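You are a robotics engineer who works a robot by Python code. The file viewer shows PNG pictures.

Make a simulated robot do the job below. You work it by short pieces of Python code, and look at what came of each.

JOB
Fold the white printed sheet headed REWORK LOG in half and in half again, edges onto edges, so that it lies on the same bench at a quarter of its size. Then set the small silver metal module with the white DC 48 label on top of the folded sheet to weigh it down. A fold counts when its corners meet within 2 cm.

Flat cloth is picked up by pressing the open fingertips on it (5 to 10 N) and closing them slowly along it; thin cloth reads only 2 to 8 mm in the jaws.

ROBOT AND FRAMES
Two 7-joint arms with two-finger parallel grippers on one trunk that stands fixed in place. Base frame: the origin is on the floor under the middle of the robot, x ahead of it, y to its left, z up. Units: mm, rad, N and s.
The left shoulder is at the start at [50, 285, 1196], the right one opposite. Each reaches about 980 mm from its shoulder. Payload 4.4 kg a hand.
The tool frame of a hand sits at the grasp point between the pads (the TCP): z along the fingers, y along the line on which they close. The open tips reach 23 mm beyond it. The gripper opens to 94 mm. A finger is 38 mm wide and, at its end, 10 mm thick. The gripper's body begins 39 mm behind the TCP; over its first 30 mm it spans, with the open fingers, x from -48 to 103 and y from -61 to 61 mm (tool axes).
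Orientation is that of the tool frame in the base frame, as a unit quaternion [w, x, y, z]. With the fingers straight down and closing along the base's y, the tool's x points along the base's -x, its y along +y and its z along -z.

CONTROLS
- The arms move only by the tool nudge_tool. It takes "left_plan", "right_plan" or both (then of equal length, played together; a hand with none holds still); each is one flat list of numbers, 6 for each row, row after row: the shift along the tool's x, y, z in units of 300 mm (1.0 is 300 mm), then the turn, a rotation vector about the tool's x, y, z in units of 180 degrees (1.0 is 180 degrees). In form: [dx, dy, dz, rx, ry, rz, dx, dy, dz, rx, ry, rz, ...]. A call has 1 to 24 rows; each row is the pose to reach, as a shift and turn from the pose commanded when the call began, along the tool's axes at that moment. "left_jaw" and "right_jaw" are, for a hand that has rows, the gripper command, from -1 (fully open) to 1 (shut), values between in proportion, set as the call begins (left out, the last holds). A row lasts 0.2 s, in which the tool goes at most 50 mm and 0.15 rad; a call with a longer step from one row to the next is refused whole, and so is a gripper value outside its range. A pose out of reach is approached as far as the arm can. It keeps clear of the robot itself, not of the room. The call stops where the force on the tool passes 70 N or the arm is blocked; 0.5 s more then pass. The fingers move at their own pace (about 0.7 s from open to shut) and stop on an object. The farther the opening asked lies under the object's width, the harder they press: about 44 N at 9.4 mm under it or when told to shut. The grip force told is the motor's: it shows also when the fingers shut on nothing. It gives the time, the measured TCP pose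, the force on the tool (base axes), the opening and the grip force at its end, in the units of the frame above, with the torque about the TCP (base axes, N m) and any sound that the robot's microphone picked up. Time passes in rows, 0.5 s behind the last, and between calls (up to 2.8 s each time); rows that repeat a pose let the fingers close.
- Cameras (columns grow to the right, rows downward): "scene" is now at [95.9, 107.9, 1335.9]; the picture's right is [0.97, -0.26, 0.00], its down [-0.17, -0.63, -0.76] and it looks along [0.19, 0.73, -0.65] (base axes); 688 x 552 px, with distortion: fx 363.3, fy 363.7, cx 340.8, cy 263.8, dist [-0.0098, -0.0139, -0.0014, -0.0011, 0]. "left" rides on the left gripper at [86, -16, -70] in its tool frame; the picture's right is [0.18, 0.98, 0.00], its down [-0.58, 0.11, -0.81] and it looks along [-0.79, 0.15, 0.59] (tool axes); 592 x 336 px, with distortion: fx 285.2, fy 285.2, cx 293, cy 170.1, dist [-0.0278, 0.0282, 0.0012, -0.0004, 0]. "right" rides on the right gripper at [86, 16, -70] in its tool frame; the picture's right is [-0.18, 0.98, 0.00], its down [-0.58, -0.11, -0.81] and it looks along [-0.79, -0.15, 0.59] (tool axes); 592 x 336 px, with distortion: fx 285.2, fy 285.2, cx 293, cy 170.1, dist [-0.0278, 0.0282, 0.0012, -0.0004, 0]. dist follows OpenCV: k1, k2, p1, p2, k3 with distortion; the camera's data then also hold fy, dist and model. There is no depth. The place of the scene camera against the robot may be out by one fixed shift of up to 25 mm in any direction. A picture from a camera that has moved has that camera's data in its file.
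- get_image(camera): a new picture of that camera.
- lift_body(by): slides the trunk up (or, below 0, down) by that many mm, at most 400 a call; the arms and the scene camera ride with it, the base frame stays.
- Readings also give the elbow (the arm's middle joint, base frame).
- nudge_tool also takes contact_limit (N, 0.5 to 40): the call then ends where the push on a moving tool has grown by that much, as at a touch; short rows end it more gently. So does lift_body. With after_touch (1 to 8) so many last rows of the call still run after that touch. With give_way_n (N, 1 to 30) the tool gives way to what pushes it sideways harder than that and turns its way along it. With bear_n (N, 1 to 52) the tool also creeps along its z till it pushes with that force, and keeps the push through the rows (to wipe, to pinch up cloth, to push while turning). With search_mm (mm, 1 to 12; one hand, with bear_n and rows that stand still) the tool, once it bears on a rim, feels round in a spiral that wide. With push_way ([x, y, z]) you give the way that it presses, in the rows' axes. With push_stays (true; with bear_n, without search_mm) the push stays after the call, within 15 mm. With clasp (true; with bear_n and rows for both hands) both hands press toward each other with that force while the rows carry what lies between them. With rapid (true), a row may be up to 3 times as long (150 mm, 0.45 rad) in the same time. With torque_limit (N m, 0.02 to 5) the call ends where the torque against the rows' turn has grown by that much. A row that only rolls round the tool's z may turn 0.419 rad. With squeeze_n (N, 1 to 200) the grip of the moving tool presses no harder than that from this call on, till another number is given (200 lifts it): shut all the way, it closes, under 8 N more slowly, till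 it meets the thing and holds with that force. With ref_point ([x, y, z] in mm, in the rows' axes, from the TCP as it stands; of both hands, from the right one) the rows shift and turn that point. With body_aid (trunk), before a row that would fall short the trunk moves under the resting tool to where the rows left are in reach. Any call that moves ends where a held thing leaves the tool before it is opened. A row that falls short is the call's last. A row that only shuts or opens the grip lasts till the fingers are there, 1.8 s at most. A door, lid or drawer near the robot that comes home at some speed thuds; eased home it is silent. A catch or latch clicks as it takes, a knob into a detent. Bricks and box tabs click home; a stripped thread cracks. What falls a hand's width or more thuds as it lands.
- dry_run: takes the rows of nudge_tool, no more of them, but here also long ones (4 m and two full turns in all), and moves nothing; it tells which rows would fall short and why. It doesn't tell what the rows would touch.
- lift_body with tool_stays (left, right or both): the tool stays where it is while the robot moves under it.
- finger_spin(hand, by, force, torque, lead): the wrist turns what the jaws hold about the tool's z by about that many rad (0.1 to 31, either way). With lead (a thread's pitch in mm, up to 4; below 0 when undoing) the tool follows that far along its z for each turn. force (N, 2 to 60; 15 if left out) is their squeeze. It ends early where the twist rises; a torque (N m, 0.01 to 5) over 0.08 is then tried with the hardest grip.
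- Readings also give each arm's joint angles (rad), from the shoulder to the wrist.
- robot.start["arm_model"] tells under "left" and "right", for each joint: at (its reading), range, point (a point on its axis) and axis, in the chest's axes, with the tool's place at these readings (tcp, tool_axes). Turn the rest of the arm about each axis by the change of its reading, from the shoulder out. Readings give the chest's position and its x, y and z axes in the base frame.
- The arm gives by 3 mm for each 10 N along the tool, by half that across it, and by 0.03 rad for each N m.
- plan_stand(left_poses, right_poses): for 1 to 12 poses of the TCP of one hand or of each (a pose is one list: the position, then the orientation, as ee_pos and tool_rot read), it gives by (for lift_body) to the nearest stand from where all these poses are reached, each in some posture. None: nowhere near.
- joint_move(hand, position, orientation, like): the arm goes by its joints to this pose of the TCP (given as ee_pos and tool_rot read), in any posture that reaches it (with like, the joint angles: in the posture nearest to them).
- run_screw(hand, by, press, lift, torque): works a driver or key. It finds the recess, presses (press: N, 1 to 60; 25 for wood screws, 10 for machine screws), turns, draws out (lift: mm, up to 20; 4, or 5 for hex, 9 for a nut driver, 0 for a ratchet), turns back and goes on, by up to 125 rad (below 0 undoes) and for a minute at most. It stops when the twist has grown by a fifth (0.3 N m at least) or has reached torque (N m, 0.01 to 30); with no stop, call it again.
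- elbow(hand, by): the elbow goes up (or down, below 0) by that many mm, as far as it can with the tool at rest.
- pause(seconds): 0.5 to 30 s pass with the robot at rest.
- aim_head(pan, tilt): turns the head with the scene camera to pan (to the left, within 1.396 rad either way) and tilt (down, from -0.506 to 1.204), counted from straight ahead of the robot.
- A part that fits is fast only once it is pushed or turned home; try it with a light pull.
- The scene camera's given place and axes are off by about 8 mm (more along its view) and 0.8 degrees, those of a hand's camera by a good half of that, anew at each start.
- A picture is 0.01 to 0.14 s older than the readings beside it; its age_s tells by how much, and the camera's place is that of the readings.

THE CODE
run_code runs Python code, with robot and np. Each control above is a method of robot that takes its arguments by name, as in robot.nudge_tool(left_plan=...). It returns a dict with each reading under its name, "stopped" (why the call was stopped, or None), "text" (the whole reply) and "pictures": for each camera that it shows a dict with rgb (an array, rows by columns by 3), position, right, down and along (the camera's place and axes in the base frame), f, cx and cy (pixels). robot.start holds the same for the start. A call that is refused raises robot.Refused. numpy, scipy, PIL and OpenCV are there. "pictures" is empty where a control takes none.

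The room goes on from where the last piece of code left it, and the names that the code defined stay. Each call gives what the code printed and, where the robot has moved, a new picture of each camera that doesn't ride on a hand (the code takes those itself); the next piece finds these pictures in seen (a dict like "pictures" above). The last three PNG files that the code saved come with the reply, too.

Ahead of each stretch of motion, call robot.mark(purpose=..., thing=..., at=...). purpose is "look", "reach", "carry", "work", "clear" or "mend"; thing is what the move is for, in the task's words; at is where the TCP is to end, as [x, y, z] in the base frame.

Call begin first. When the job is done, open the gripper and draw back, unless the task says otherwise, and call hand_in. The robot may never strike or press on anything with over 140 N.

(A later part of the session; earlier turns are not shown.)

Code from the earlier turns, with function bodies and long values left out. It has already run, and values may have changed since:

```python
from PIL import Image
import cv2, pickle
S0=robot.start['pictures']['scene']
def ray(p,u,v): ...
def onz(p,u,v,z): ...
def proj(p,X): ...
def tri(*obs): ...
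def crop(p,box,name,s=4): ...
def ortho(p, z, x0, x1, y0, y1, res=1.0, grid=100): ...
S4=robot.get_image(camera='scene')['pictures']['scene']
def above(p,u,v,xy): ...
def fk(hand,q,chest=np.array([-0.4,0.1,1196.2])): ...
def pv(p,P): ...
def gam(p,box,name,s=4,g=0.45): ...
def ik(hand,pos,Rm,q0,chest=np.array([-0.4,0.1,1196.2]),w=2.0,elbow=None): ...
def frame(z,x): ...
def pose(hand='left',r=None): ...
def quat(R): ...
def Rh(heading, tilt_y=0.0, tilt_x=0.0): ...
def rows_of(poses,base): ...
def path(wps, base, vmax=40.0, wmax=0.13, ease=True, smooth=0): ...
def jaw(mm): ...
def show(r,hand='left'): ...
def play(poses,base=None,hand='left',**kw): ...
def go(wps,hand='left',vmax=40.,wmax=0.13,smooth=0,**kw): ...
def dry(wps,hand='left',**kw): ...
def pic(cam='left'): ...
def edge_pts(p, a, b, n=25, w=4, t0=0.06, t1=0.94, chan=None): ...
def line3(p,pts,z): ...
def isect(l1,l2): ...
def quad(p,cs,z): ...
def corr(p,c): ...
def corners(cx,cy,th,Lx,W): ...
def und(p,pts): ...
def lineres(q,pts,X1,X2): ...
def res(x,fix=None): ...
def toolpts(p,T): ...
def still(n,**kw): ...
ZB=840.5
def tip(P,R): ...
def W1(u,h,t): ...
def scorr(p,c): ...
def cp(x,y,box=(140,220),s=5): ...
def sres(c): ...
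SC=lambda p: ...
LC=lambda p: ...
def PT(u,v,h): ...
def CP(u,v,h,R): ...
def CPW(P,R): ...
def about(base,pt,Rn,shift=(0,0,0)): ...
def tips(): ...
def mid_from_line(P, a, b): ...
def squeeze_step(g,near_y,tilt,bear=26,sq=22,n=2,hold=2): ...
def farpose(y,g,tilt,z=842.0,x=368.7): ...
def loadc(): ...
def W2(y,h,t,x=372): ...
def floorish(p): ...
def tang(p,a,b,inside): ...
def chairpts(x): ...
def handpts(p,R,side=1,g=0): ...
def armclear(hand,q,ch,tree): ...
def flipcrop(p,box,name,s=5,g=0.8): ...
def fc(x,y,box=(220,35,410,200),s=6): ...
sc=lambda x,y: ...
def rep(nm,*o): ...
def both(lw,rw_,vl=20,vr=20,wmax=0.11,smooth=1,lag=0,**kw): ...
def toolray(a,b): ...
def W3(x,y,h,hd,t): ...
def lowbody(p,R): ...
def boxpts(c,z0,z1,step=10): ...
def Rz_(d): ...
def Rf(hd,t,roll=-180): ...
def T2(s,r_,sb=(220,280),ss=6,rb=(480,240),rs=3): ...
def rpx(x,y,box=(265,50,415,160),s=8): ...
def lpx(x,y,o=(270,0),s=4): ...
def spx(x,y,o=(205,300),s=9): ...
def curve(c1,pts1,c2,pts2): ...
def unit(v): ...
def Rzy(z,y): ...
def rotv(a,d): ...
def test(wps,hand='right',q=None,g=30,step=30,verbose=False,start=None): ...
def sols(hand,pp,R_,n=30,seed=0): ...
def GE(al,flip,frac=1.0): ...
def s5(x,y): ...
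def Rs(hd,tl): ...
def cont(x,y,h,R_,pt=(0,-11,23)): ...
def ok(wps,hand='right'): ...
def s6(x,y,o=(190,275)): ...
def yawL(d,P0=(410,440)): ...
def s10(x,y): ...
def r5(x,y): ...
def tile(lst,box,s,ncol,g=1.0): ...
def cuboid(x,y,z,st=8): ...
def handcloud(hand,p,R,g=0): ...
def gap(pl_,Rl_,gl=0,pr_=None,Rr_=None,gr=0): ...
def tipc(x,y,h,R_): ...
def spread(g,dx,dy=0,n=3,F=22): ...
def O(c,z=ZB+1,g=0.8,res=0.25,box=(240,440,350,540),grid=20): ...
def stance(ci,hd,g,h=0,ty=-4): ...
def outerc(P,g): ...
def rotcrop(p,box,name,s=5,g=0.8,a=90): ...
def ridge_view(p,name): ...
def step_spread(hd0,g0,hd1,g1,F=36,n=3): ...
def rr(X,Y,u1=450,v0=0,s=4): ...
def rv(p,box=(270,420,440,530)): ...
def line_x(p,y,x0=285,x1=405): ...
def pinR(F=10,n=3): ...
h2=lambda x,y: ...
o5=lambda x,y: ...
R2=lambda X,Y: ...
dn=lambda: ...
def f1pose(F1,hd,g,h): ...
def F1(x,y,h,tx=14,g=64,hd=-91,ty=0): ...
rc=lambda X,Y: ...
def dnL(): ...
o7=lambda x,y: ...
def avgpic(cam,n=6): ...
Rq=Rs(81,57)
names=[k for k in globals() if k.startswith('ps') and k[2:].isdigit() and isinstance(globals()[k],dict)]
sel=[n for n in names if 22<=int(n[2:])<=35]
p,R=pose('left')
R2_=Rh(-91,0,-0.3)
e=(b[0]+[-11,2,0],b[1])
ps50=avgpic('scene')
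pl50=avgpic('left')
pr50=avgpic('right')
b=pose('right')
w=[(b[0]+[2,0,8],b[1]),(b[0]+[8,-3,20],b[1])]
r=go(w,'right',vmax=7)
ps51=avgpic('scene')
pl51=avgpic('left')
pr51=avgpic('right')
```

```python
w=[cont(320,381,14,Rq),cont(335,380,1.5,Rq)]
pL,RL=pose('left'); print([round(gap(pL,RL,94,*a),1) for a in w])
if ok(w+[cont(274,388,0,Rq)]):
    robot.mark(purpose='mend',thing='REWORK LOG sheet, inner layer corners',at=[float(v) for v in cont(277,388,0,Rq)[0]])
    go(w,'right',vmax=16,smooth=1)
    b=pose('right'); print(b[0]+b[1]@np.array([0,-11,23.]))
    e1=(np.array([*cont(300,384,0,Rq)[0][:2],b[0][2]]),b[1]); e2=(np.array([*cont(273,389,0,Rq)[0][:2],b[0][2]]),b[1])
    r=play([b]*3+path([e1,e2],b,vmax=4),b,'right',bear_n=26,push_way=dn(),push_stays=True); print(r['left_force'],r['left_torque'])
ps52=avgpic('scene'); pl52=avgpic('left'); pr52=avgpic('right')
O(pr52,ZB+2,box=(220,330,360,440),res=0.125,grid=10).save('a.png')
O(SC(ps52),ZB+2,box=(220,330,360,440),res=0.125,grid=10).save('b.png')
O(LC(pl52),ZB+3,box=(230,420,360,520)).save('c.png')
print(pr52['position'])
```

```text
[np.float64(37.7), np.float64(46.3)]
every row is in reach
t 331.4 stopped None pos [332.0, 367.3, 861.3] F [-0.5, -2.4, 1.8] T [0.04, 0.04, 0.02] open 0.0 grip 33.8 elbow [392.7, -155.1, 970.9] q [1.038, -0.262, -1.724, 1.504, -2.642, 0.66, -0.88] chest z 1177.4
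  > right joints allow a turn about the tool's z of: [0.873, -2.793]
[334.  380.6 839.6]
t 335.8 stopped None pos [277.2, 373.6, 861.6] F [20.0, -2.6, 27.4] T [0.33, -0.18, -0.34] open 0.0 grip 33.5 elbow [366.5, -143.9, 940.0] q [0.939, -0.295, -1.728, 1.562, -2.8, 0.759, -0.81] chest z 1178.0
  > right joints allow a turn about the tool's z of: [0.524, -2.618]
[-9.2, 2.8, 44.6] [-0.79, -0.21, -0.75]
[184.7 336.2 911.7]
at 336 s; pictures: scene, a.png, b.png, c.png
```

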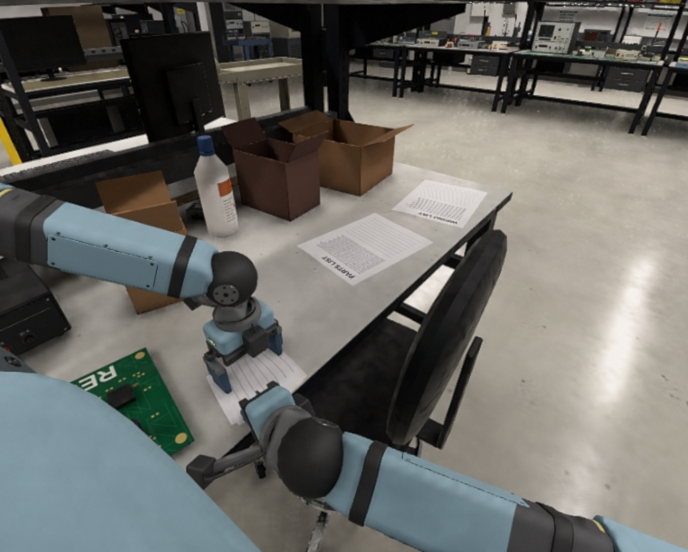

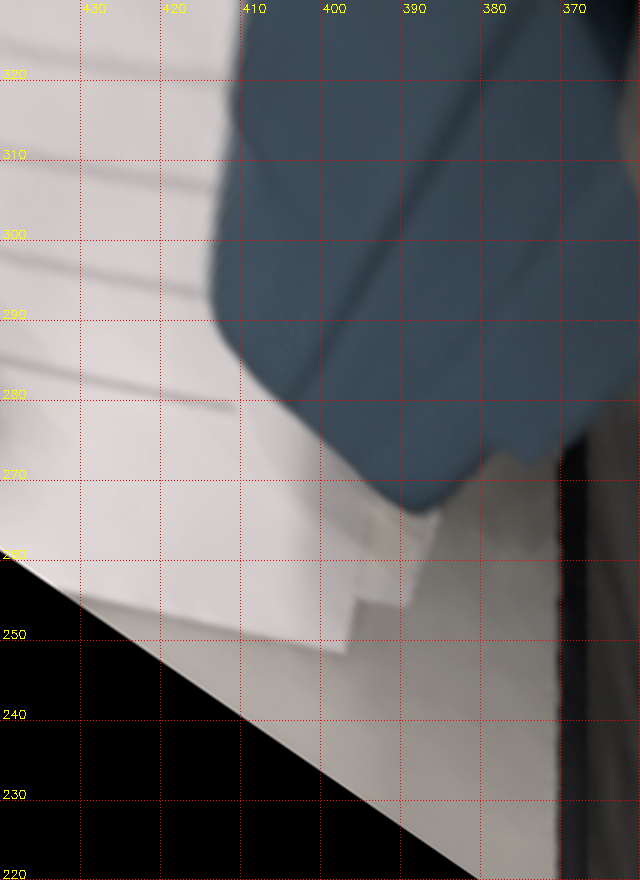

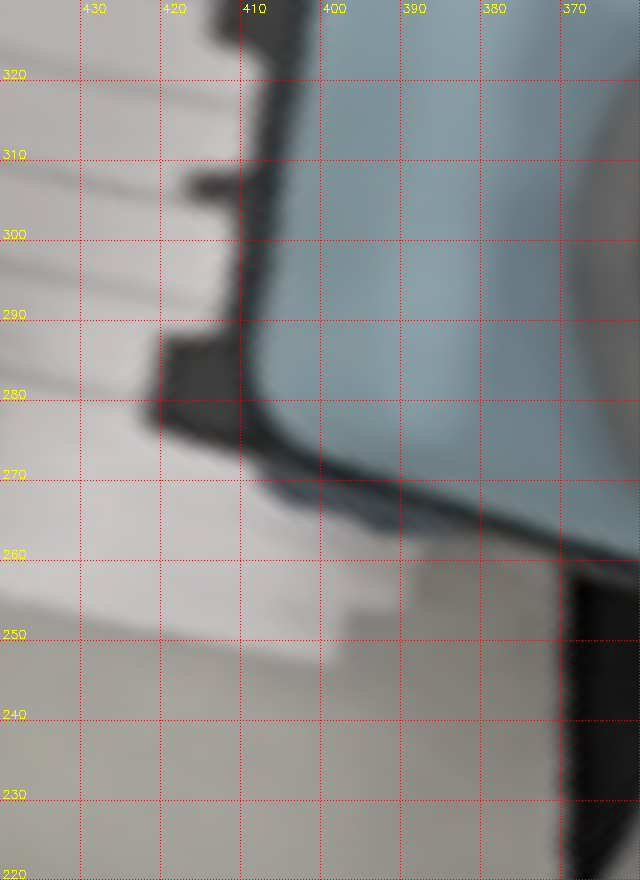

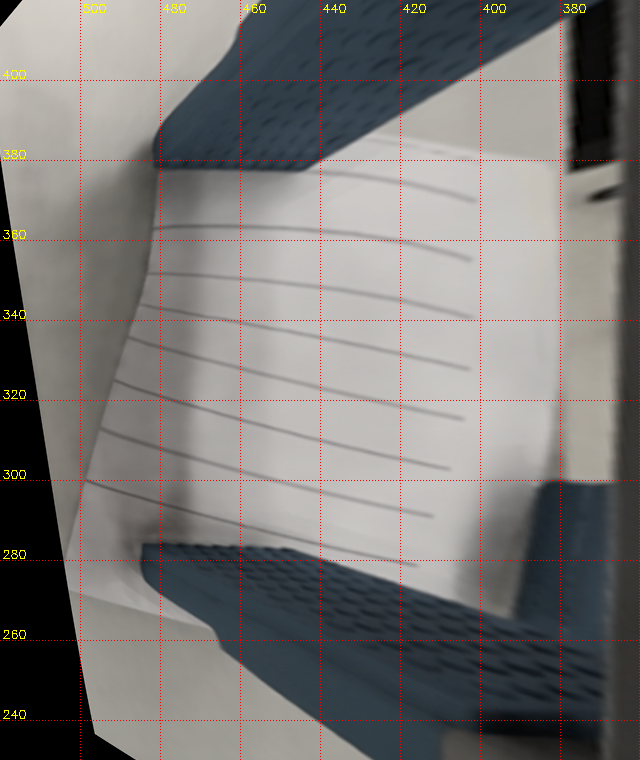

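```python
b=pose('right')
w=[(b[0]+[-2,0,12],b[1]),cont(280,396,13,Rq),cont(281,403,8,Rq),cont(281,403,1.5,Rq)]
pL,RL=pose('left'); print([round(gap(pL,RL,94,*a),1) for a in w])
if ok(w):
    robot.mark(purpose='work',thing='REWORK LOG sheet, hold the four corners',at=[float(v) for v in w[-1][0]])
    go(w,'right',vmax=8,smooth=0)
    pinR(14,3)
ps53=avgpic('scene'); pl53=avgpic('left'); pr53=avgpic('right')
O(pr53,ZB+2,box=(220,330,360,440),res=0.125,grid=10).save('a.png')
O(SC(ps53),ZB+2,box=(220,330,360,440),res=0.125,grid=10).save('b.png')
O(LC(pl53),ZB+3,box=(230,420,360,520)).save('c.png')
print(pr53['position'])
```

```text
[np.float64(40.3), np.float64(33.0), np.float64(28.4), np.float64(28.8)]
every row is in reach
t 337.3 stopped None pos [271.2, 386.7, 861.2] F [-2.5, -15.4, 20.6] T [-0.06, -0.14, -0.19] open 0.0 grip 33.6 elbow [367.4, -124.7, 954.4] q [0.965, -0.339, -1.74, 1.518, -2.719, 0.759, -0.843] chest z 1177.9
  > right joints allow a turn about the tool's z of: [0.175, -2.443]
t 338.1 stopped None pos [271.3, 387.1, 861.3] F [-3.4, -13.5, 14.3] T [-0.13, -0.1, -0.15] open 0.0 grip 33.9 elbow [370.7, -125.2, 954.5] q [0.969, -0.34, -1.74, 1.518, -2.714, 0.761, -0.845] chest z 1177.6
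  > right joints allow a turn about the tool's z of: [0.175, -2.443]
[178.6 350.1 912.7]
at 338 s; pictures: scene, a.png, b.png, c.png
```

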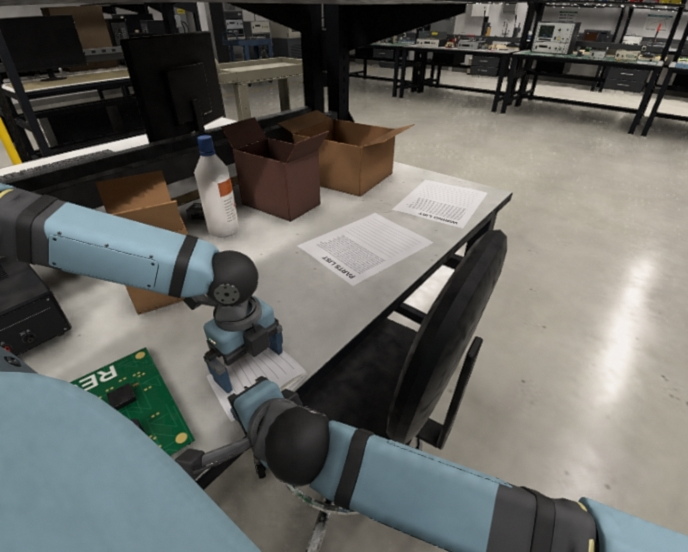

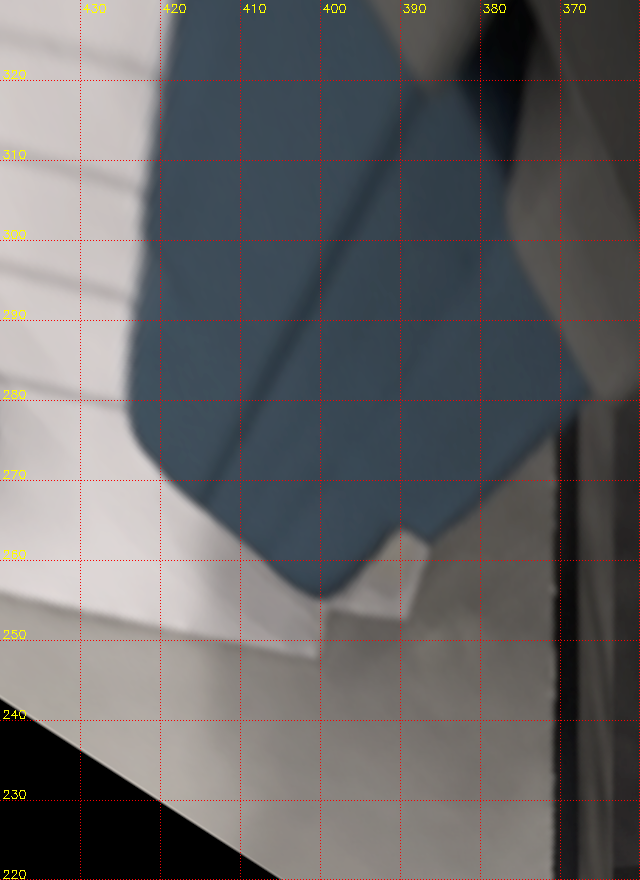

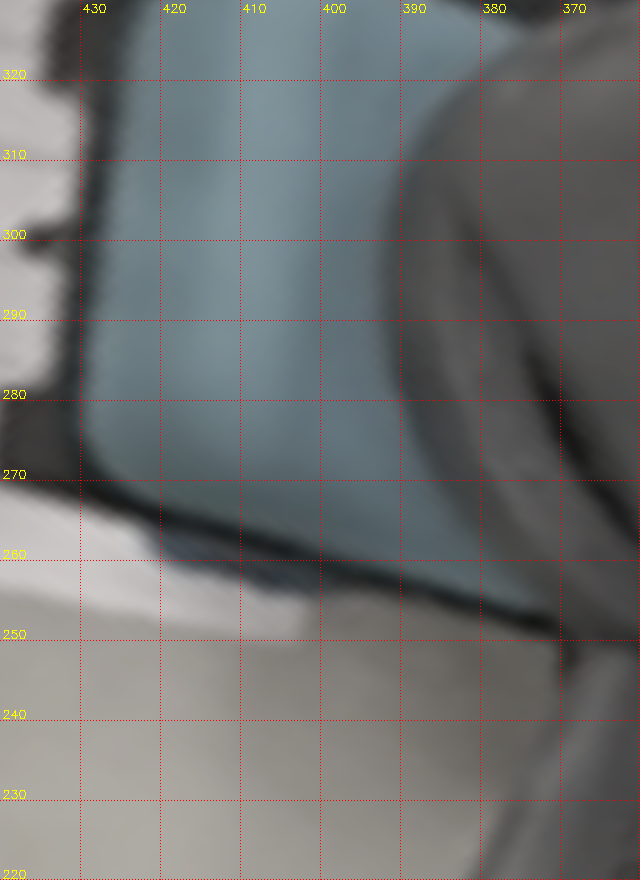

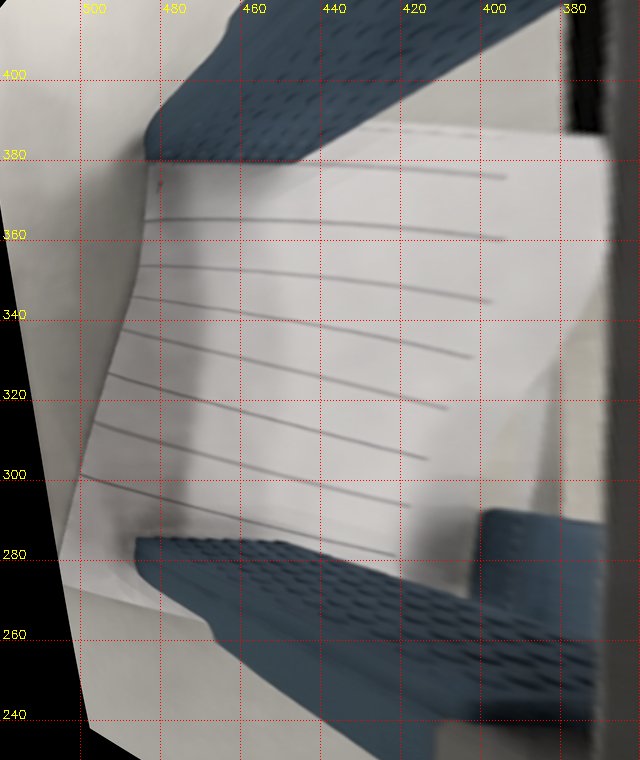

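```python
b=pose('right')
w=[(b[0]+[0,-3,8],b[1]),(b[0]+[4,-4,19],b[1])]
robot.mark(purpose='mend',thing='REWORK LOG sheet, hold the four corners',at=[float(v) for v in w[-1][0]])
r=go(w,'right',vmax=7); print(r['left_force'],r['left_torque'])
ps54=avgpic('scene'); pl54=avgpic('left'); pr54=avgpic('right')
O(pr54,ZB+2,box=(220,330,360,440),res=0.125,grid=10).save('a.png')
O(SC(ps54),ZB+2,box=(220,330,360,440),res=0.125,grid=10).save('b.png')
O(LC(pl54),ZB+3,box=(230,420,360,520)).save('c.png')
b=pose('right'); print(pr54['position'],b[0]+b[1]@np.array([0,-11,23.]))
```

```text
t 339.6 stopped None pos [276.1, 388.4, 875.5] F [0.1, -0.4, 0.4] T [-0.05, -0.03, -0.02] open 0.0 grip 33.3 elbow [375.5, -127.8, 959.2] q [0.995, -0.339, -1.723, 1.532, -2.681, 0.77, -0.855] chest z 1178.0
  > right joints allow a turn about the tool's z of: [0.349, -2.443]
[-6.0, 1.3, 45.4] [-0.75, -0.17, -0.37]
[186.  348.5 927.1] [277.9 401.2 853.5]
at 340 s; pictures: scene, a.png, b.png, c.png
```

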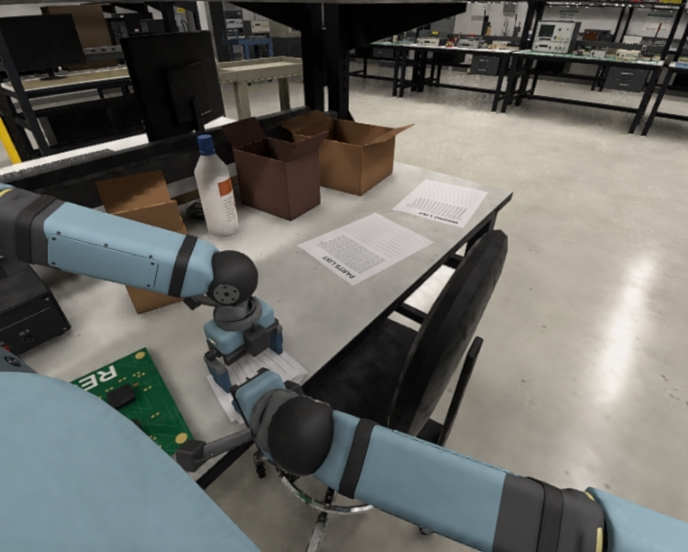

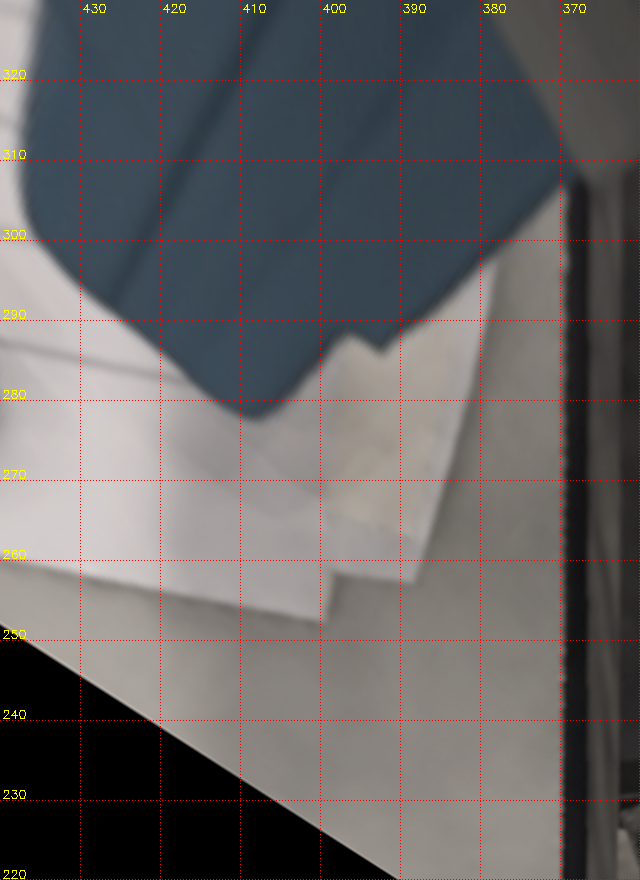

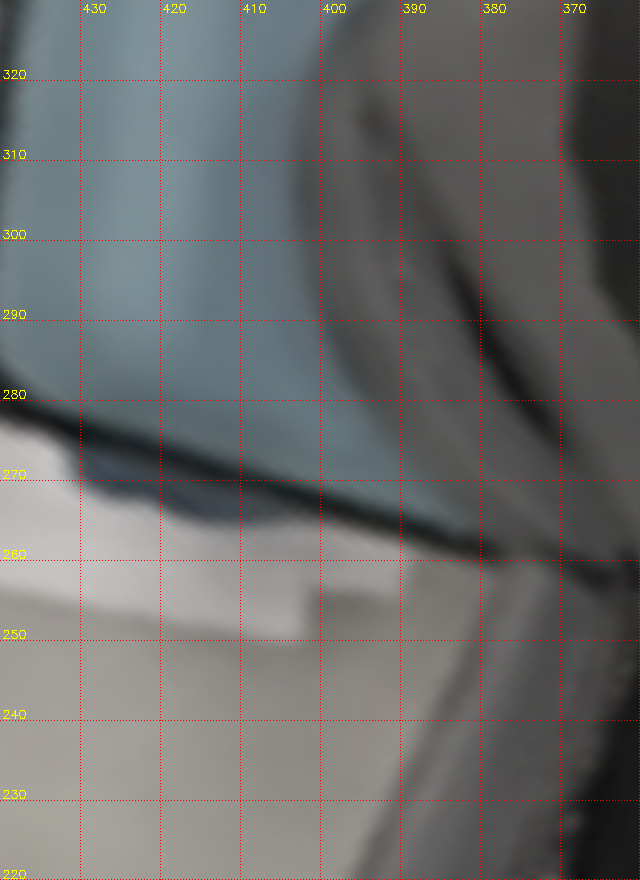

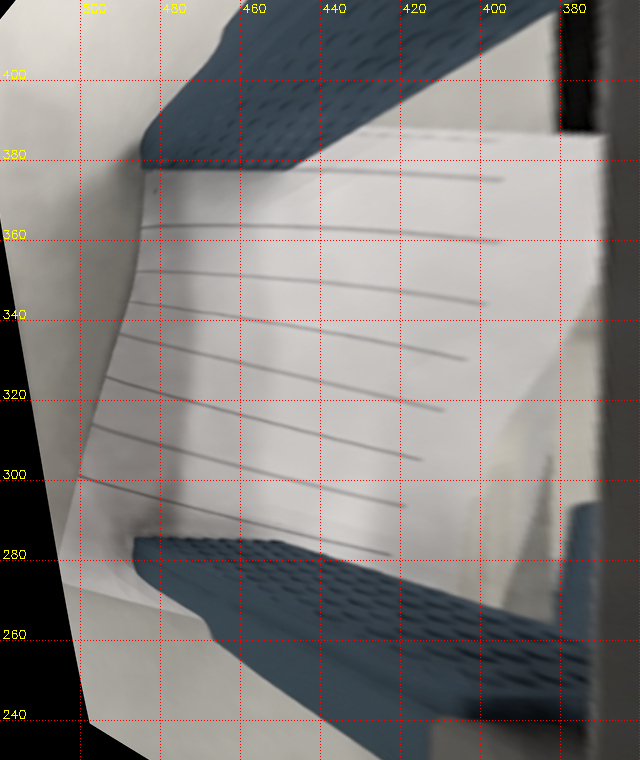

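```python
w=[cont(282,405,9,Rq),cont(282,405.5,1.5,Rq)]
if ok(w):
    robot.mark(purpose='work',thing='REWORK LOG sheet, hold the four corners',at=[float(v) for v in w[-1][0]])
    go(w,'right',vmax=6)
    pinR(14,3)
ps55=avgpic('scene'); pl55=avgpic('left'); pr55=avgpic('right')
O(pr55,ZB+2,box=(235,295,370,420),res=0.0625,grid=5).save('a.png')
O(pr54,ZB+2,box=(235,295,370,420),res=0.0625,grid=5).save('b.png')
O(LC(pl55),ZB+3,box=(230,420,360,520)).save('c.png')
b=pose('right'); print(b[0]+b[1]@np.array([0,-11,23.]))
```

```text
every row is in reach
t 340.7 stopped None pos [281.5, 392.2, 863.1] F [-0.4, -0.7, 0.5] T [-0.01, 0.0, -0.02] open 0.0 grip 34.2 elbow [368.6, -124.5, 952.4] q [0.967, -0.34, -1.73, 1.499, -2.721, 0.742, -0.845] chest z 1178.0
  > right joints allow a turn about the tool's z of: [0.175, -2.443]
t 341.4 stopped None pos [280.8, 390.4, 861.0] F [0.4, 0.2, 13.8] T [0.19, -0.14, -0.04] open 0.0 grip 33.5 elbow [369.7, -127.8, 950.9] q [0.958, -0.339, -1.731, 1.497, -2.737, 0.731, -0.845] chest z 1177.7
  > right joints allow a turn about the tool's z of: [0.175, -2.443]
[282.9 403.7 839.3]
at 341 s; pictures: scene, a.png, b.png, c.png
```

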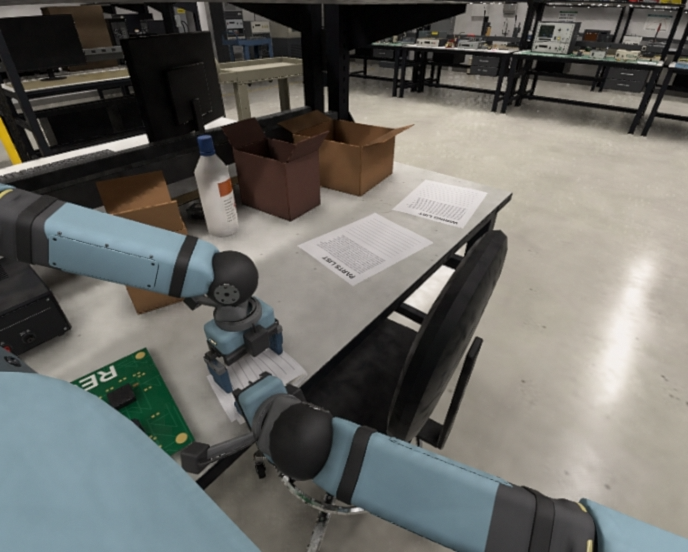

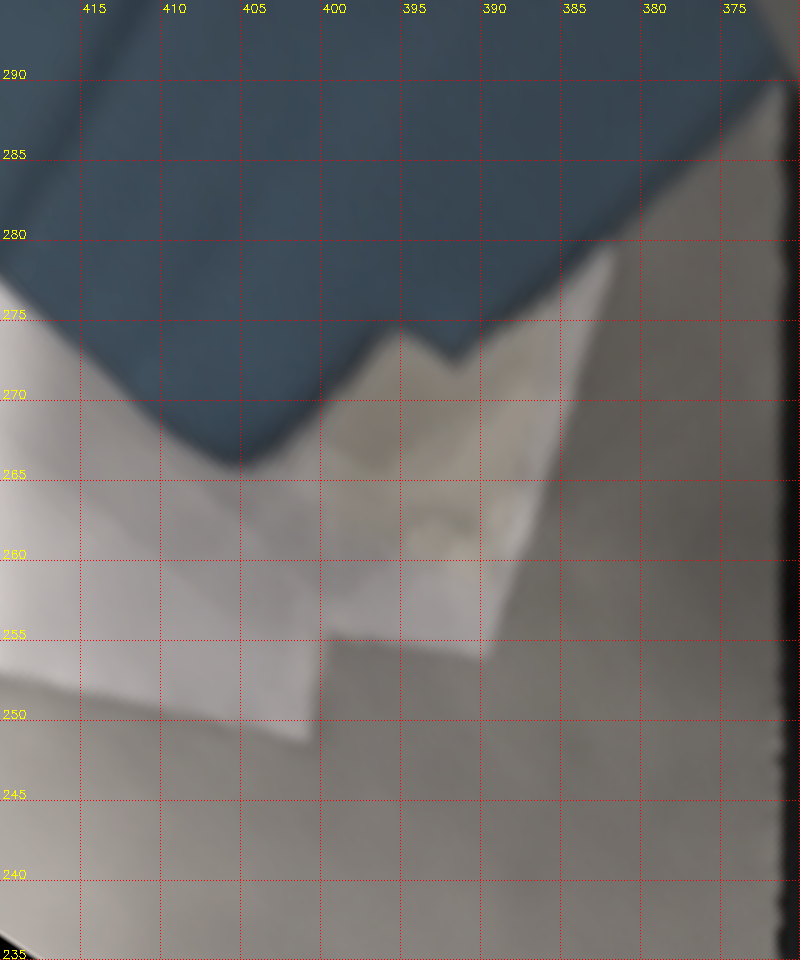

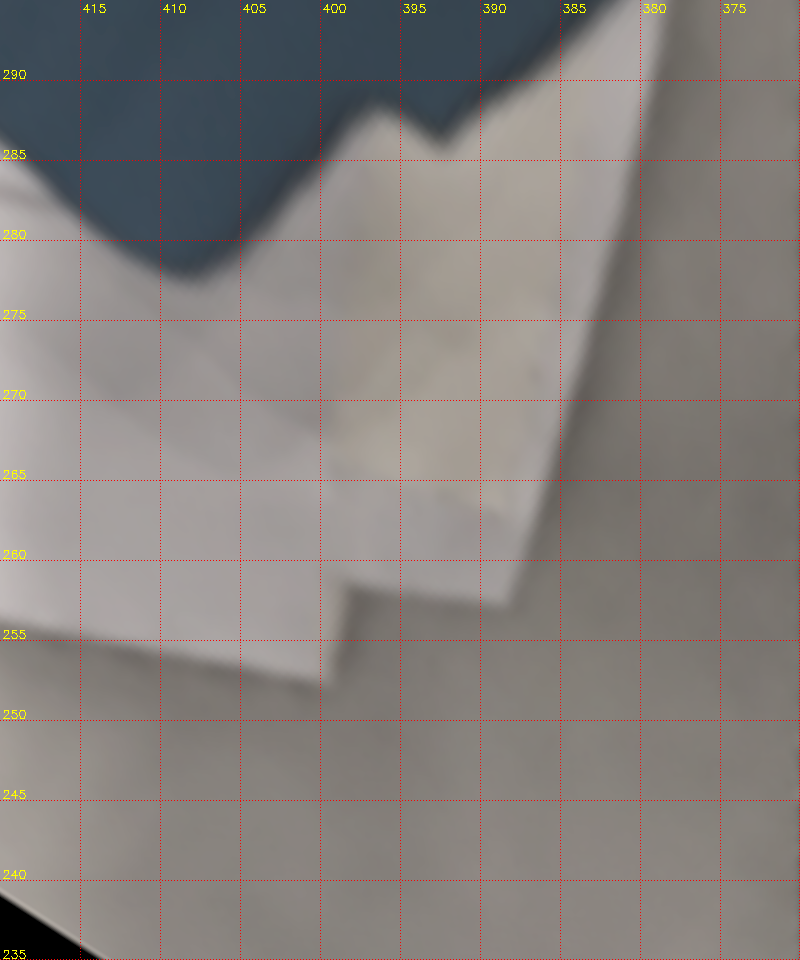

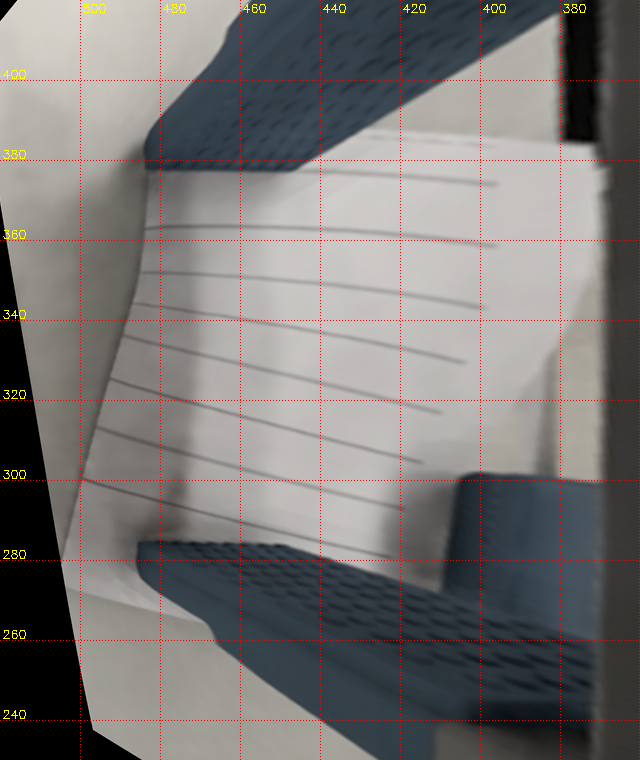

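```python
p,R=pose('left')
f2=p+R@np.array([0,-52,23]); R2_=Rh(-91,0,-13); p2=f2+[2,-1,13.5]-R2_@np.array([0,-52,23])
w=[(p+[1,-0.5,10],R),(p2,R2_)]
print([round(gap(*a,94),1) for a in w])
if ok(w,'left'):
    robot.mark(purpose='clear',thing='REWORK LOG sheet',at=[float(v) for v in p2])
    r=go(w,'left',vmax=7,wmax=0.06)
ps56=avgpic('scene'); pl56=avgpic('left'); pr56=avgpic('right')
gam(ps56,(190,310,330,430),'a.png',7,1.0)
gam(pl56,(0,0,592,336),'b.png',2,1.0)
rotcrop(pr56,(120,0,450,210),'c.png',3,1.0)
```

```text
[np.float64(29.5), np.float64(28.9)]
every row is in reach
t 343.3 stopped None pos [325.8, 465.0, 875.1] F [-1.3, 1.6, 12.4] T [-0.07, 0.68, -0.14] open 93.4 grip 0.0 elbow [37.4, 700.6, 1224.2] q [0.445, 1.73, -1.019, 2.396, 1.054, -0.967, -0.689] chest z 1176.3
  > left joints allow a turn about the tool's z of: [3.84, -3.665]
at 343 s; pictures: scene, a.png, b.png, c.png
```

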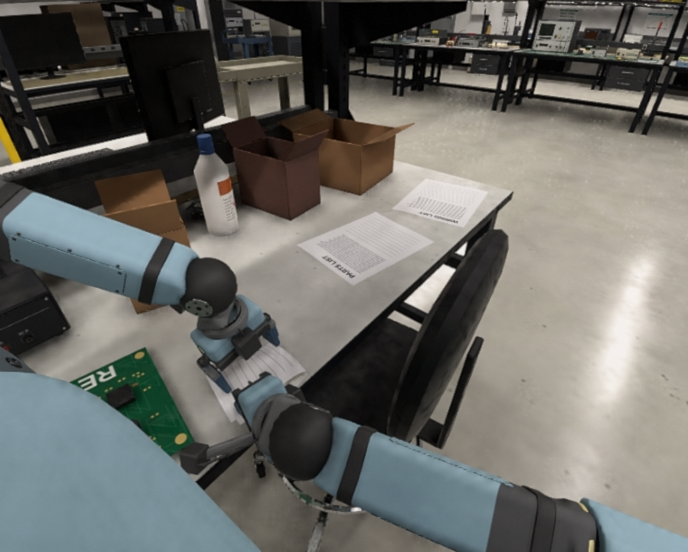

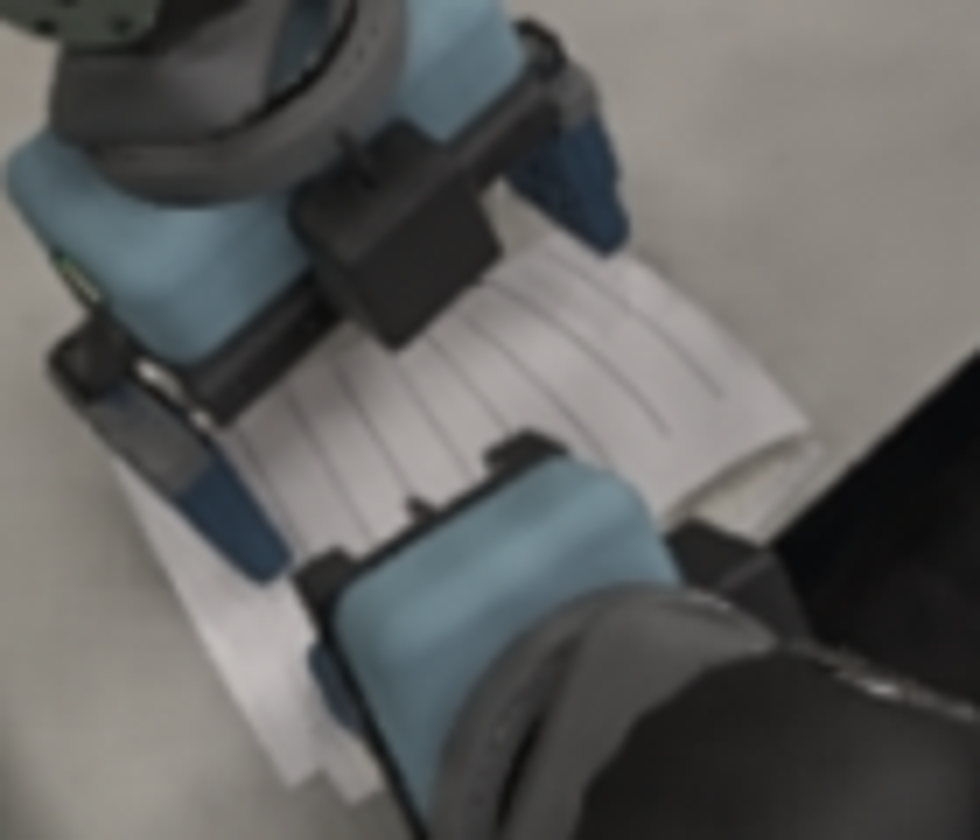

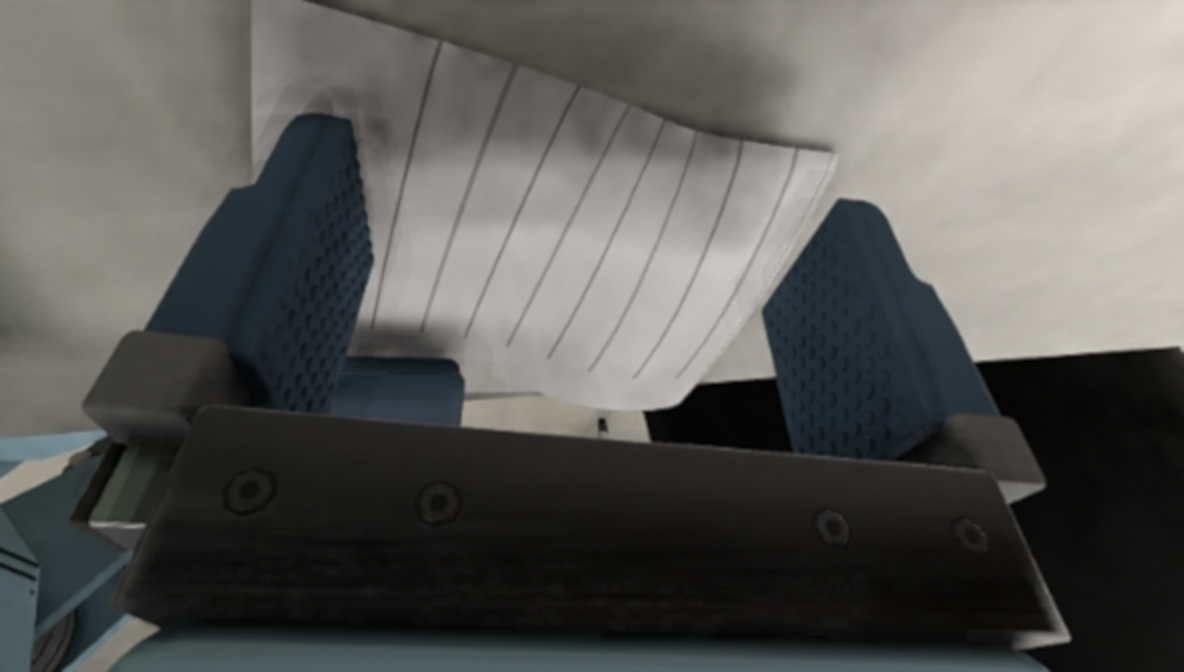

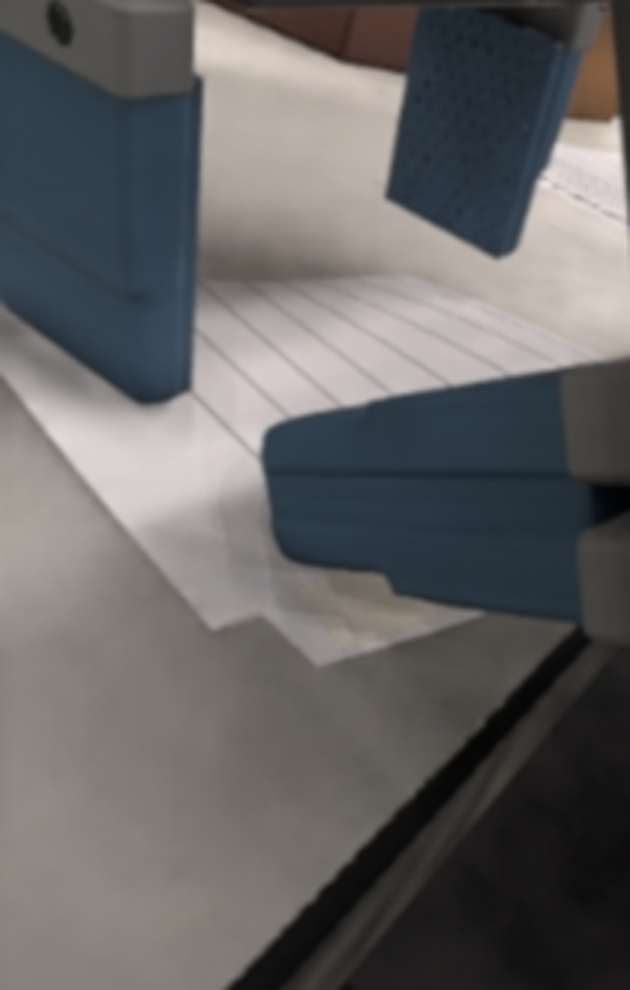

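```python
M0=np.array([590,1010,860.])
cands=[]
for k,v in list(globals().items()):
    if isinstance(v,dict) and 'rgb' in v and 'position' in v and 'dist' in v:
        d=M0-np.array(v['position'])
        if d@v['along']<=0: continue
        uv=proj(v,M0)[0]; H,W=v['rgb'].shape[:2]
        ang=np.degrees(np.arccos(d@v['along']/np.linalg.norm(d)))
        if 5<uv[0]<W-5 and 5<uv[1]<H-5 and ang<55: cands.append((k,round(np.linalg.norm(d)),np.round(v['position']),uv.round(),W))
for c in cands:
    if c[4]!=688 or not c[0].startswith('ps'): print(c)
gam(ps56,(80,90,340,300),'a.png',4,0.7)
```

```text
('S0', 1133, array([  96.,  108., 1336.]), array([425., 166.]), 688)
('S1', 1153, array([ 168.,   49., 1337.]), array([ 73., 205.]), 688)
('S2', 1138, array([ 122.,   76., 1311.]), array([280.,  48.]), 688)
('c', 1136, array([ 126.,   86., 1331.]), array([201., 209.]), 688)
('S3', 1143, array([ 158.,   64., 1334.]), array([151., 176.]), 688)
('S4', 1142, array([ 142.,  104., 1392.]), array([286., 352.]), 688)
('S5', 1139, array([ 157.,   75., 1346.]), array([188., 213.]), 688)
('L1', 698, array([ 506.,  391., 1170.]), array([138., 200.]), 592)
('S6', 1138, array([ 157.,   75., 1342.]), array([188., 212.]), 688)
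('L2', 575, array([486., 459., 986.]), array([ 82., 279.]), 592)
('L3', 565, array([486., 460., 935.]), array([ 67., 316.]), 592)
('L4', 565, array([488., 460., 934.]), array([ 67., 316.]), 592)
('S7', 1138, array([ 156.,   75., 1343.]), array([188., 212.]), 688)
('L5', 564, array([488., 460., 934.]), array([ 66., 314.]), 592)
('S8', 1133, array([ 128.,   88., 1330.]), array([201., 208.]), 688)
('L6', 590, array([ 488.,  460., 1050.]), array([103., 241.]), 592)
('S9', 1138, array([ 157.,   75., 1342.]), array([188., 212.]), 688)
('L7', 625, array([371., 429., 935.]), array([143., 185.]), 592)
('S10', 1129, array([ 157.,   75., 1322.]), array([186., 205.]), 688)
('L8', 647, array([333., 422., 944.]), array([140., 168.]), 592)
('S11', 1129, array([ 157.,   75., 1322.]), array([186., 205.]), 688)
('L9', 631, array([ 382.,  436., 1019.]), array([ 18., 256.]), 592)
('S12', 1129, array([ 157.,   75., 1322.]), array([186., 205.]), 688)
('L10', 647, array([ 272.,  477., 1044.]), array([482., 253.]), 592)
('S13', 1130, array([ 157.,   75., 1322.]), array([186., 205.]), 688)
('L11', 630, array([264., 476., 932.]), array([505., 322.]), 592)
('S14', 1132, array([ 156.,   73., 1323.]), array([187., 206.]), 688)
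('L12', 625, array([275., 482., 972.]), array([504., 297.]), 592)
('S15', 1129, array([ 157.,   75., 1322.]), array([186., 205.]), 688)
('L13', 630, array([264., 476., 934.]), array([509., 320.]), 592)
('S16', 1130, array([ 156.,   74., 1322.]), array([187., 206.]), 688)
('L14', 631, array([262., 476., 932.]), array([509., 322.]), 592)
('S17', 1130, array([ 156.,   74., 1322.]), array([187., 205.]), 688)
('p0', 1133, array([  96.,  108., 1336.]), array([425., 166.]), 688)
('L15', 620, array([277., 490., 989.]), array([497., 285.]), 592)
('S18', 1129, array([ 157.,   75., 1322.]), array([186., 205.]), 688)
('L16', 604, array([283., 495., 933.]), array([524., 318.]), 592)
('S19', 1131, array([ 156.,   74., 1323.]), array([187., 206.]), 688)
('L17', 604, array([284., 495., 934.]), array([526., 317.]), 592)
('S20', 1131, array([ 156.,   73., 1323.]), array([187., 206.]), 688)
('L18', 606, array([286., 495., 958.]), array([517., 300.]), 592)
('S21', 1129, array([ 157.,   75., 1322.]), array([186., 205.]), 688)
('L19', 603, array([ 307.,  497., 1005.]), array([493., 271.]), 592)
('S22', 1130, array([ 157.,   75., 1322.]), array([186., 205.]), 688)
('L20', 564, array([346., 507., 936.]), array([510., 318.]), 592)
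('S23', 1130, array([ 156.,   74., 1322.]), array([187., 206.]), 688)
('L21', 605, array([ 311.,  494., 1010.]), array([470., 268.]), 592)
('S24', 1129, array([ 157.,   75., 1322.]), array([186., 205.]), 688)
('S25', 1131, array([ 156.,   74., 1323.]), array([187., 206.]), 688)
('S26', 1132, array([ 155.,   73., 1323.]), array([187., 206.]), 688)
('c0', 1140, array([  69.,  117., 1340.]), array([436., 168.]), 688)
('S27', 1130, array([ 156.,   75., 1322.]), array([187., 205.]), 688)
('S28', 1130, array([ 156.,   75., 1322.]), array([186., 205.]), 688)
('S29', 1130, array([ 156.,   74., 1322.]), array([187., 206.]), 688)
('S30', 1130, array([ 156.,   75., 1322.]), array([187., 205.]), 688)
('S31', 1132, array([ 155.,   73., 1323.]), array([187., 206.]), 688)
('S32', 1132, array([ 155.,   73., 1323.]), array([187., 206.]), 688)
('S_', 1132, array([ 155.,   73., 1323.]), array([187., 206.]), 688)
('S33', 1131, array([ 156.,   74., 1323.]), array([187., 206.]), 688)
('S34', 1133, array([ 154.,   72., 1323.]), array([187., 206.]), 688)
('S35', 1133, array([ 155.,   72., 1323.]), array([187., 206.]), 688)
('S36', 1132, array([ 155.,   73., 1323.]), array([187., 206.]), 688)
('S37', 1129, array([ 157.,   75., 1322.]), array([186., 205.]), 688)
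('S38', 1130, array([ 156.,   74., 1322.]), array([186., 205.]), 688)
('S39', 1130, array([ 157.,   75., 1322.]), array([186., 205.]), 688)
('S40', 1128, array([ 157.,   75., 1319.]), array([186., 204.]), 688)
('S', 1133, array([ 128.,   89., 1331.]), array([201., 208.]), 688)
('R2p', 900, array([272., 177., 985.]), array([366., 113.]), 592)
('S41', 1128, array([ 157.,   75., 1319.]), array([186., 204.]), 688)
('R3p', 933, array([ 271.,  159., 1071.]), array([369., 129.]), 592)
('S42', 1130, array([ 157.,   75., 1324.]), array([187., 206.]), 688)
('pr', 999, array([249.,  73., 912.]), array([320., 110.]), 592)
('prA', 999, array([249.,  73., 912.]), array([320., 110.]), 592)
('pl2', 656, array([381., 393., 935.]), array([ 89., 329.]), 592)
('pl3', 655, array([346., 406., 934.]), array([229., 304.]), 592)
('pl4', 653, array([347., 408., 930.]), array([230., 314.]), 592)
('pl5', 654, array([348., 407., 930.]), array([210., 312.]), 592)
('pl6', 653, array([350., 406., 930.]), array([187., 311.]), 592)
('pl7', 655, array([349., 404., 930.]), array([178., 312.]), 592)
('pl8', 655, array([348., 405., 930.]), array([177., 311.]), 592)
('pl9', 650, array([341., 419., 964.]), array([176., 287.]), 592)
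('pl12', 618, array([ 362.,  479., 1080.]), array([117., 229.]), 592)
('pr24', 801, array([165., 335., 940.]), array([466.,  65.]), 592)
('pr25', 789, array([174., 342., 916.]), array([469.,  64.]), 592)
('pr26', 792, array([169., 342., 914.]), array([464.,  64.]), 592)
('pr27', 801, array([161., 335., 911.]), array([457.,  62.]), 592)
at 343 s; pictures: a.png
```

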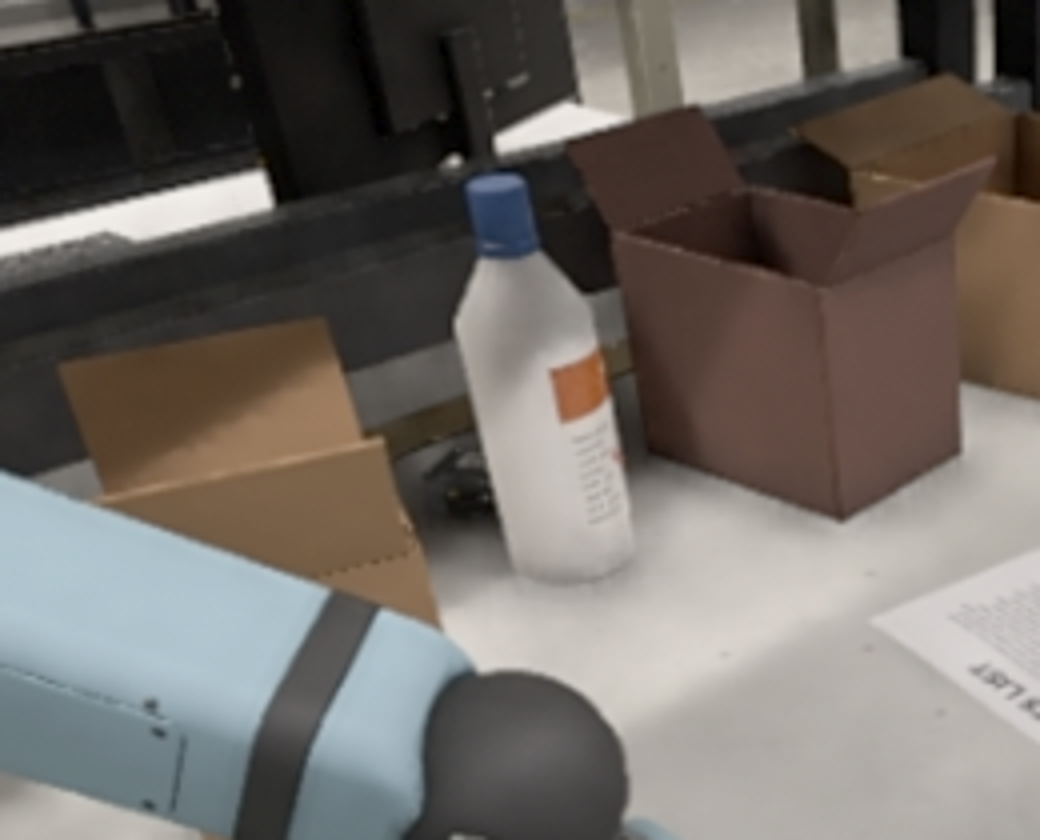

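```python
def around(n,X,half,s,g=0.7):
    p=globals()[n]; u,v=proj(p,X)[0]; box=tuple(int(round(a)) for a in (u-half,v-half,u+half,v+half))
    a=(255*(p['rgb']/255.)**g).astype('u1'); im=np.array(Image.fromarray(a).crop(box).resize((int(2*half*s),)*2,Image.BICUBIC)); cv2.putText(im,n,(5,20),0,0.7,(255,255,0),2); return im
ims=[around(n,M0,40,5) for n in ['S0','L1','L6','L7','L8','L9','pl12','L10']]
Image.fromarray(np.vstack([np.hstack(ims[:4]),np.hstack(ims[4:])])).save('a.png')
gam(S0,(0,0,688,552),'b.png',2,0.8)
gam(S4,(0,0,688,552),'c.png',2,0.8)
```

```text
at 343 s; pictures: a.png, b.png, c.png
```

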